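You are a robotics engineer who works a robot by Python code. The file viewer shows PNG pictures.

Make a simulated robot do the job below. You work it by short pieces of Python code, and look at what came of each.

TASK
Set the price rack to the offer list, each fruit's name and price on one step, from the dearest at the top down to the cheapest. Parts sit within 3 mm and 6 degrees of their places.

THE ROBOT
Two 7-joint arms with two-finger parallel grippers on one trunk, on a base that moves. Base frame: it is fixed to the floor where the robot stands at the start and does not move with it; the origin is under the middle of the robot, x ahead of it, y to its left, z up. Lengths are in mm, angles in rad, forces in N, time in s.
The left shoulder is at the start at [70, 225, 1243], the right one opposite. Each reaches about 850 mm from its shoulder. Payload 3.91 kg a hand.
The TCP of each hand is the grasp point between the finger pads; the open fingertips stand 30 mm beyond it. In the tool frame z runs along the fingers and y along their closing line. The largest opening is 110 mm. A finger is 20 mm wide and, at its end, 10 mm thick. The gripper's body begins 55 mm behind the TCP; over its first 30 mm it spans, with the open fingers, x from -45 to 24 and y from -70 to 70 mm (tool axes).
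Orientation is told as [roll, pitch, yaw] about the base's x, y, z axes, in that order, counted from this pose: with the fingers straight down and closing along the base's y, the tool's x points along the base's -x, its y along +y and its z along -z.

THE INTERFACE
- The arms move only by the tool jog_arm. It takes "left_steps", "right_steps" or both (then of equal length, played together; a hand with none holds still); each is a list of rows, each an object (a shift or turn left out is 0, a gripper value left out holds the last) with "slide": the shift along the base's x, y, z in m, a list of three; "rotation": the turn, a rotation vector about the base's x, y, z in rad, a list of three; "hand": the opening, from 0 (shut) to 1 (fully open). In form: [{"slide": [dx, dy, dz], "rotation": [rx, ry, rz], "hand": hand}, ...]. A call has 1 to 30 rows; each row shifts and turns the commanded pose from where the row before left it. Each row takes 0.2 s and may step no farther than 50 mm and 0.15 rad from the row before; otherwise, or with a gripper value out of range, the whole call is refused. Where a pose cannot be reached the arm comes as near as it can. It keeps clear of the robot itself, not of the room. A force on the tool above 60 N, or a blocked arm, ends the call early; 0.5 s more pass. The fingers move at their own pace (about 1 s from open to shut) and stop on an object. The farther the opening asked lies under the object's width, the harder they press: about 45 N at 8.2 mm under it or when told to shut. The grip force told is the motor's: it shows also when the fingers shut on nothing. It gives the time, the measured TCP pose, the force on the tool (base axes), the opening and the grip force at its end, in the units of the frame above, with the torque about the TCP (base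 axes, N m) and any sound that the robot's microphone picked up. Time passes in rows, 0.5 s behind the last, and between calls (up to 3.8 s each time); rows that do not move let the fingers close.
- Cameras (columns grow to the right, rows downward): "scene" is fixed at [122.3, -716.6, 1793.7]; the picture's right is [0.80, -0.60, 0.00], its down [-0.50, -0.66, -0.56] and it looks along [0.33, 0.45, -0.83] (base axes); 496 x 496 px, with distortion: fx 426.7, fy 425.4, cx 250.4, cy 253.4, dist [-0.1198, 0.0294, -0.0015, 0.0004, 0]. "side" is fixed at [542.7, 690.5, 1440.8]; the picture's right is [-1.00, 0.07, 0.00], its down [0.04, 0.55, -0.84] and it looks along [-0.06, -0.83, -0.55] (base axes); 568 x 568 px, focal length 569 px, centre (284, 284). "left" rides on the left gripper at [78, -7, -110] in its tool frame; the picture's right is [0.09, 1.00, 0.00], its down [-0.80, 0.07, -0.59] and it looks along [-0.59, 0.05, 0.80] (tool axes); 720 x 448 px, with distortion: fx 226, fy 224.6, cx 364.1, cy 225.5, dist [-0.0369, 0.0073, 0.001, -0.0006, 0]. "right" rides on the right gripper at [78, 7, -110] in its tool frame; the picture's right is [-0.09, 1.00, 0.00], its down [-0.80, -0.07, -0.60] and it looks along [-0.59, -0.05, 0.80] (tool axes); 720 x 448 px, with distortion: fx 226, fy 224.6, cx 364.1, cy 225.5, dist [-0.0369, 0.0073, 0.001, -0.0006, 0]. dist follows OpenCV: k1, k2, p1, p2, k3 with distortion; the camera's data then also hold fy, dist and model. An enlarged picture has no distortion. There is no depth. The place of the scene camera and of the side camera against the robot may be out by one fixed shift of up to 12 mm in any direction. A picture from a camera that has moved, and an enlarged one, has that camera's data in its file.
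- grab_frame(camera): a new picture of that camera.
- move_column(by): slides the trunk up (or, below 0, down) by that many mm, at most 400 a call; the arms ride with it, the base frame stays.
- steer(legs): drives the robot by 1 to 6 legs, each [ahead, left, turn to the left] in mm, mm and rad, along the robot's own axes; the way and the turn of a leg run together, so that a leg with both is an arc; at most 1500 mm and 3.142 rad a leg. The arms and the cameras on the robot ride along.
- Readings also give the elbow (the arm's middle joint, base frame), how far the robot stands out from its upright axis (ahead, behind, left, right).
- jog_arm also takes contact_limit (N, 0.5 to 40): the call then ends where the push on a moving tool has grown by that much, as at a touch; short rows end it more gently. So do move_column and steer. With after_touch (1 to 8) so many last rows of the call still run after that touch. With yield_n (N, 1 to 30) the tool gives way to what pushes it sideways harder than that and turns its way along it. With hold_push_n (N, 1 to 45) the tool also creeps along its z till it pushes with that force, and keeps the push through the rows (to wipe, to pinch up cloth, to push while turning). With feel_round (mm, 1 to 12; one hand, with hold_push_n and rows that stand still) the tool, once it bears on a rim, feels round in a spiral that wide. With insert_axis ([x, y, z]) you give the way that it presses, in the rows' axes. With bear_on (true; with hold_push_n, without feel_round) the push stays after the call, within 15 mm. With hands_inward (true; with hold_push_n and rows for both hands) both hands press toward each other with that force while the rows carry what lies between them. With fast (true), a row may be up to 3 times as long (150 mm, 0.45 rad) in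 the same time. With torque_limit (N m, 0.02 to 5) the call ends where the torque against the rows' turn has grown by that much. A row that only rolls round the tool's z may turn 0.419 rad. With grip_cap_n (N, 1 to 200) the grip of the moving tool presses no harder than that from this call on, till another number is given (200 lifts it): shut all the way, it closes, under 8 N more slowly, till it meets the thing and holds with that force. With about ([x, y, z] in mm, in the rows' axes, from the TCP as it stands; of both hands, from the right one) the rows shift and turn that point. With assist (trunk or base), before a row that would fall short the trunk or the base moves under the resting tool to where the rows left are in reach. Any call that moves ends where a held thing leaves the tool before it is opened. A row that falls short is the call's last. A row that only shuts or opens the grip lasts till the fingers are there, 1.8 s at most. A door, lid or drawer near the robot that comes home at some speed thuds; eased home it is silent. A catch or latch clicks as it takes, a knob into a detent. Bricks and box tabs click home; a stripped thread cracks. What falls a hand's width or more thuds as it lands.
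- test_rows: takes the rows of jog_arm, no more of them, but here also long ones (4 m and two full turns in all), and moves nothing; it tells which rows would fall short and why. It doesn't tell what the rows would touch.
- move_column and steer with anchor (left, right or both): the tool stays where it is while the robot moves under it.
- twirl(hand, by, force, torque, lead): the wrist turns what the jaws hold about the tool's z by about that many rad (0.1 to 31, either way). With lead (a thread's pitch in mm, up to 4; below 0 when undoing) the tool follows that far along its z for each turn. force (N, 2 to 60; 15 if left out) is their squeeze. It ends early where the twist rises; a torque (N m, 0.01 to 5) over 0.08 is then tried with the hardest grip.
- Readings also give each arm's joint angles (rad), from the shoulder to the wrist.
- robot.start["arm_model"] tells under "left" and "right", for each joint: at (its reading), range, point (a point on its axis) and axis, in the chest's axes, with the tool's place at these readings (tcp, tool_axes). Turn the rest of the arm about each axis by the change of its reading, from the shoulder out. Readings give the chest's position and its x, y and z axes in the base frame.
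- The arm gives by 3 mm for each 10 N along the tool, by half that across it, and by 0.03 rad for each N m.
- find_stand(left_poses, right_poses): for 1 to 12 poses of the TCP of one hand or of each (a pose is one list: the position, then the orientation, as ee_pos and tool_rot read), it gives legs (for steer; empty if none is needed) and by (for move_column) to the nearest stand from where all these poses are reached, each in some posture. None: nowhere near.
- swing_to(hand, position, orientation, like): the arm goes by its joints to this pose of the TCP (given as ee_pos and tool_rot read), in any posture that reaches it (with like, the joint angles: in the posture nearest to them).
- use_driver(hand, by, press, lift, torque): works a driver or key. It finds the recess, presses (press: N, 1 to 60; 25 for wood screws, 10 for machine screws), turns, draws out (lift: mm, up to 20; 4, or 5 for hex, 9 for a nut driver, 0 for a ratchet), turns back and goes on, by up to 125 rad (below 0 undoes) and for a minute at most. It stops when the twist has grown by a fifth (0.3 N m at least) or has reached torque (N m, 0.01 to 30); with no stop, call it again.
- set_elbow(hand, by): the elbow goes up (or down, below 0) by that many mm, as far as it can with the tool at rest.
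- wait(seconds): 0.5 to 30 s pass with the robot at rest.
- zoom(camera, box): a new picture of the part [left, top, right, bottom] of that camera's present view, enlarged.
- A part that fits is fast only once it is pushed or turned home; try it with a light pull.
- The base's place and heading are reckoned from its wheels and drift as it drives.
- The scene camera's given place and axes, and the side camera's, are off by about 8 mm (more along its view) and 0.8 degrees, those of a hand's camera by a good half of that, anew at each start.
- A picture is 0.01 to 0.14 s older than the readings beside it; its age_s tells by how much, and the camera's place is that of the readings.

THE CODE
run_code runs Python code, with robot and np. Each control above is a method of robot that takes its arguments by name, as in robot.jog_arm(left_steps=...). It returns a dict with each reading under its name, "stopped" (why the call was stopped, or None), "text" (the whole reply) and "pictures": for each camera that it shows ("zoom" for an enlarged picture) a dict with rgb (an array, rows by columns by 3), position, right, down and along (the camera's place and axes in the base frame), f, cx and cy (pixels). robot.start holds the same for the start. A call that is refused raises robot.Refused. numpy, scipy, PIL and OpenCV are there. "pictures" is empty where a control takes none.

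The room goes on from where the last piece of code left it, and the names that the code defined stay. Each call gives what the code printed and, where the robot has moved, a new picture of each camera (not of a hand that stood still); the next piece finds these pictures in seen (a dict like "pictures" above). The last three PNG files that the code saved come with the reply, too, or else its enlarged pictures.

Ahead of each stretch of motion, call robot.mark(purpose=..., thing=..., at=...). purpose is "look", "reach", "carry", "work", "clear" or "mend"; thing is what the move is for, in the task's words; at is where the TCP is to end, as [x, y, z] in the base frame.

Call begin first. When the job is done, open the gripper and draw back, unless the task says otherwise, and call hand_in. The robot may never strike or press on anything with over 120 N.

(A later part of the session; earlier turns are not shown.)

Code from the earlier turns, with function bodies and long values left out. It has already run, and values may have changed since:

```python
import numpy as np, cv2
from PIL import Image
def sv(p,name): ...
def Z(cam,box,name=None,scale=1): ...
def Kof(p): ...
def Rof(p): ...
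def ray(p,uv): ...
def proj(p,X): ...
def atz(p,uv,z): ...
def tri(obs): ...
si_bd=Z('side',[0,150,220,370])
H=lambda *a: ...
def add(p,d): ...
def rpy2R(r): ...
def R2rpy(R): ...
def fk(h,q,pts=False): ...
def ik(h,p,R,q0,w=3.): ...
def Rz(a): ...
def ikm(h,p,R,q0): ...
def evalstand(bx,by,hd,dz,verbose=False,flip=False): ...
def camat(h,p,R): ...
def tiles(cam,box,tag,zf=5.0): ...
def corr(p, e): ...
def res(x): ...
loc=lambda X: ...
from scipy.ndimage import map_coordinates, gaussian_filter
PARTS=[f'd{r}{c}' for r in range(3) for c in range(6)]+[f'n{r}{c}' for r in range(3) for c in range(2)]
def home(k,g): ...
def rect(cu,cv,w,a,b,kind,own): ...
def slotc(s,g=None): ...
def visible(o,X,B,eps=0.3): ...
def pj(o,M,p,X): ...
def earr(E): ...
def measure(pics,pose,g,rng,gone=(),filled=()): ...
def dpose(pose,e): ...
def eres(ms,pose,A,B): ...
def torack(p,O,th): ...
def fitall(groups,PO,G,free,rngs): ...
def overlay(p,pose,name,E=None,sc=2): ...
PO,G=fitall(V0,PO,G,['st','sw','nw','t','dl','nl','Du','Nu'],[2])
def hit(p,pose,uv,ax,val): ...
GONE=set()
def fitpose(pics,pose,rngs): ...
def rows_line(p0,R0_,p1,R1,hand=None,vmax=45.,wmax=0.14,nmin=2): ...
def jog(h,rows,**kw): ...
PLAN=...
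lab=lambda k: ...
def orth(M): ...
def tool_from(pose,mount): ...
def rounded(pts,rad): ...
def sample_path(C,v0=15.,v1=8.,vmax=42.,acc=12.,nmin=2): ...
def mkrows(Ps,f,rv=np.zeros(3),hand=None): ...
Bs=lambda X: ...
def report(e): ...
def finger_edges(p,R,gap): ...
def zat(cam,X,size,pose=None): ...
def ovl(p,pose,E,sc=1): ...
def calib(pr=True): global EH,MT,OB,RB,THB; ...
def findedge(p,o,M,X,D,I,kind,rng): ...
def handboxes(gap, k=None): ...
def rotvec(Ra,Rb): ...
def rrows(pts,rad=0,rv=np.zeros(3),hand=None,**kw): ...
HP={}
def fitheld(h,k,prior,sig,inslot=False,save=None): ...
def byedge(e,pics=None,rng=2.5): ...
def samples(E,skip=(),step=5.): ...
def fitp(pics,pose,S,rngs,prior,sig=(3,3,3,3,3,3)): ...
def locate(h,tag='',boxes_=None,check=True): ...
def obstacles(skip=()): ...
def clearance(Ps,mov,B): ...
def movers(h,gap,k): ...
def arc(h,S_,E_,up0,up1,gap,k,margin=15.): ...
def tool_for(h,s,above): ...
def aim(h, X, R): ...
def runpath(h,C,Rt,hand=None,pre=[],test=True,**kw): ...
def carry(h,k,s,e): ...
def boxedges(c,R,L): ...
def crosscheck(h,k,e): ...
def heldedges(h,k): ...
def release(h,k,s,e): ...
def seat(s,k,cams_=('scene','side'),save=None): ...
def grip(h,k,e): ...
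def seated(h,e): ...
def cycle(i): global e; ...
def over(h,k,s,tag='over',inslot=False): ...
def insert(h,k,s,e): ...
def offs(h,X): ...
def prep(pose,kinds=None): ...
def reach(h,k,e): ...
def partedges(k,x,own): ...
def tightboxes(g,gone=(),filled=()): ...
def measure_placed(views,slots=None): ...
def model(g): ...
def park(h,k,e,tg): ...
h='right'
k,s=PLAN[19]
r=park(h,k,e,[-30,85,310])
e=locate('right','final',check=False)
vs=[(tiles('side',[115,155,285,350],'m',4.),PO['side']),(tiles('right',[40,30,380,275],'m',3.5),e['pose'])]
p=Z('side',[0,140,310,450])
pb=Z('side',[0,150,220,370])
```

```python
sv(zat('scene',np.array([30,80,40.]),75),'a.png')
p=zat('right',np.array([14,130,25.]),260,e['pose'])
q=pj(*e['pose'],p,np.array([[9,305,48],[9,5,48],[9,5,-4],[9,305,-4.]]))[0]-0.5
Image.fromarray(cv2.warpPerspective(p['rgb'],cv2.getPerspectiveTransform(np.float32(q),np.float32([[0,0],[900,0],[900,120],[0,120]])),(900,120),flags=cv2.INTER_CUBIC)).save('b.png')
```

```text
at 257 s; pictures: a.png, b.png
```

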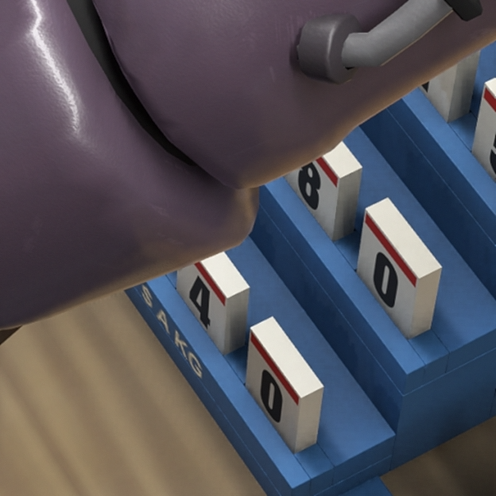

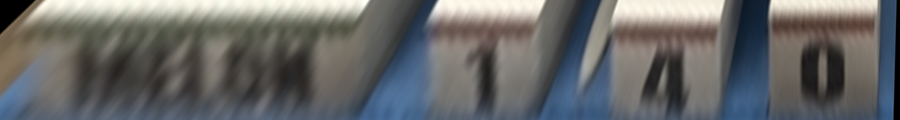

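Request:
hand_in()

```text
Handed in.
```

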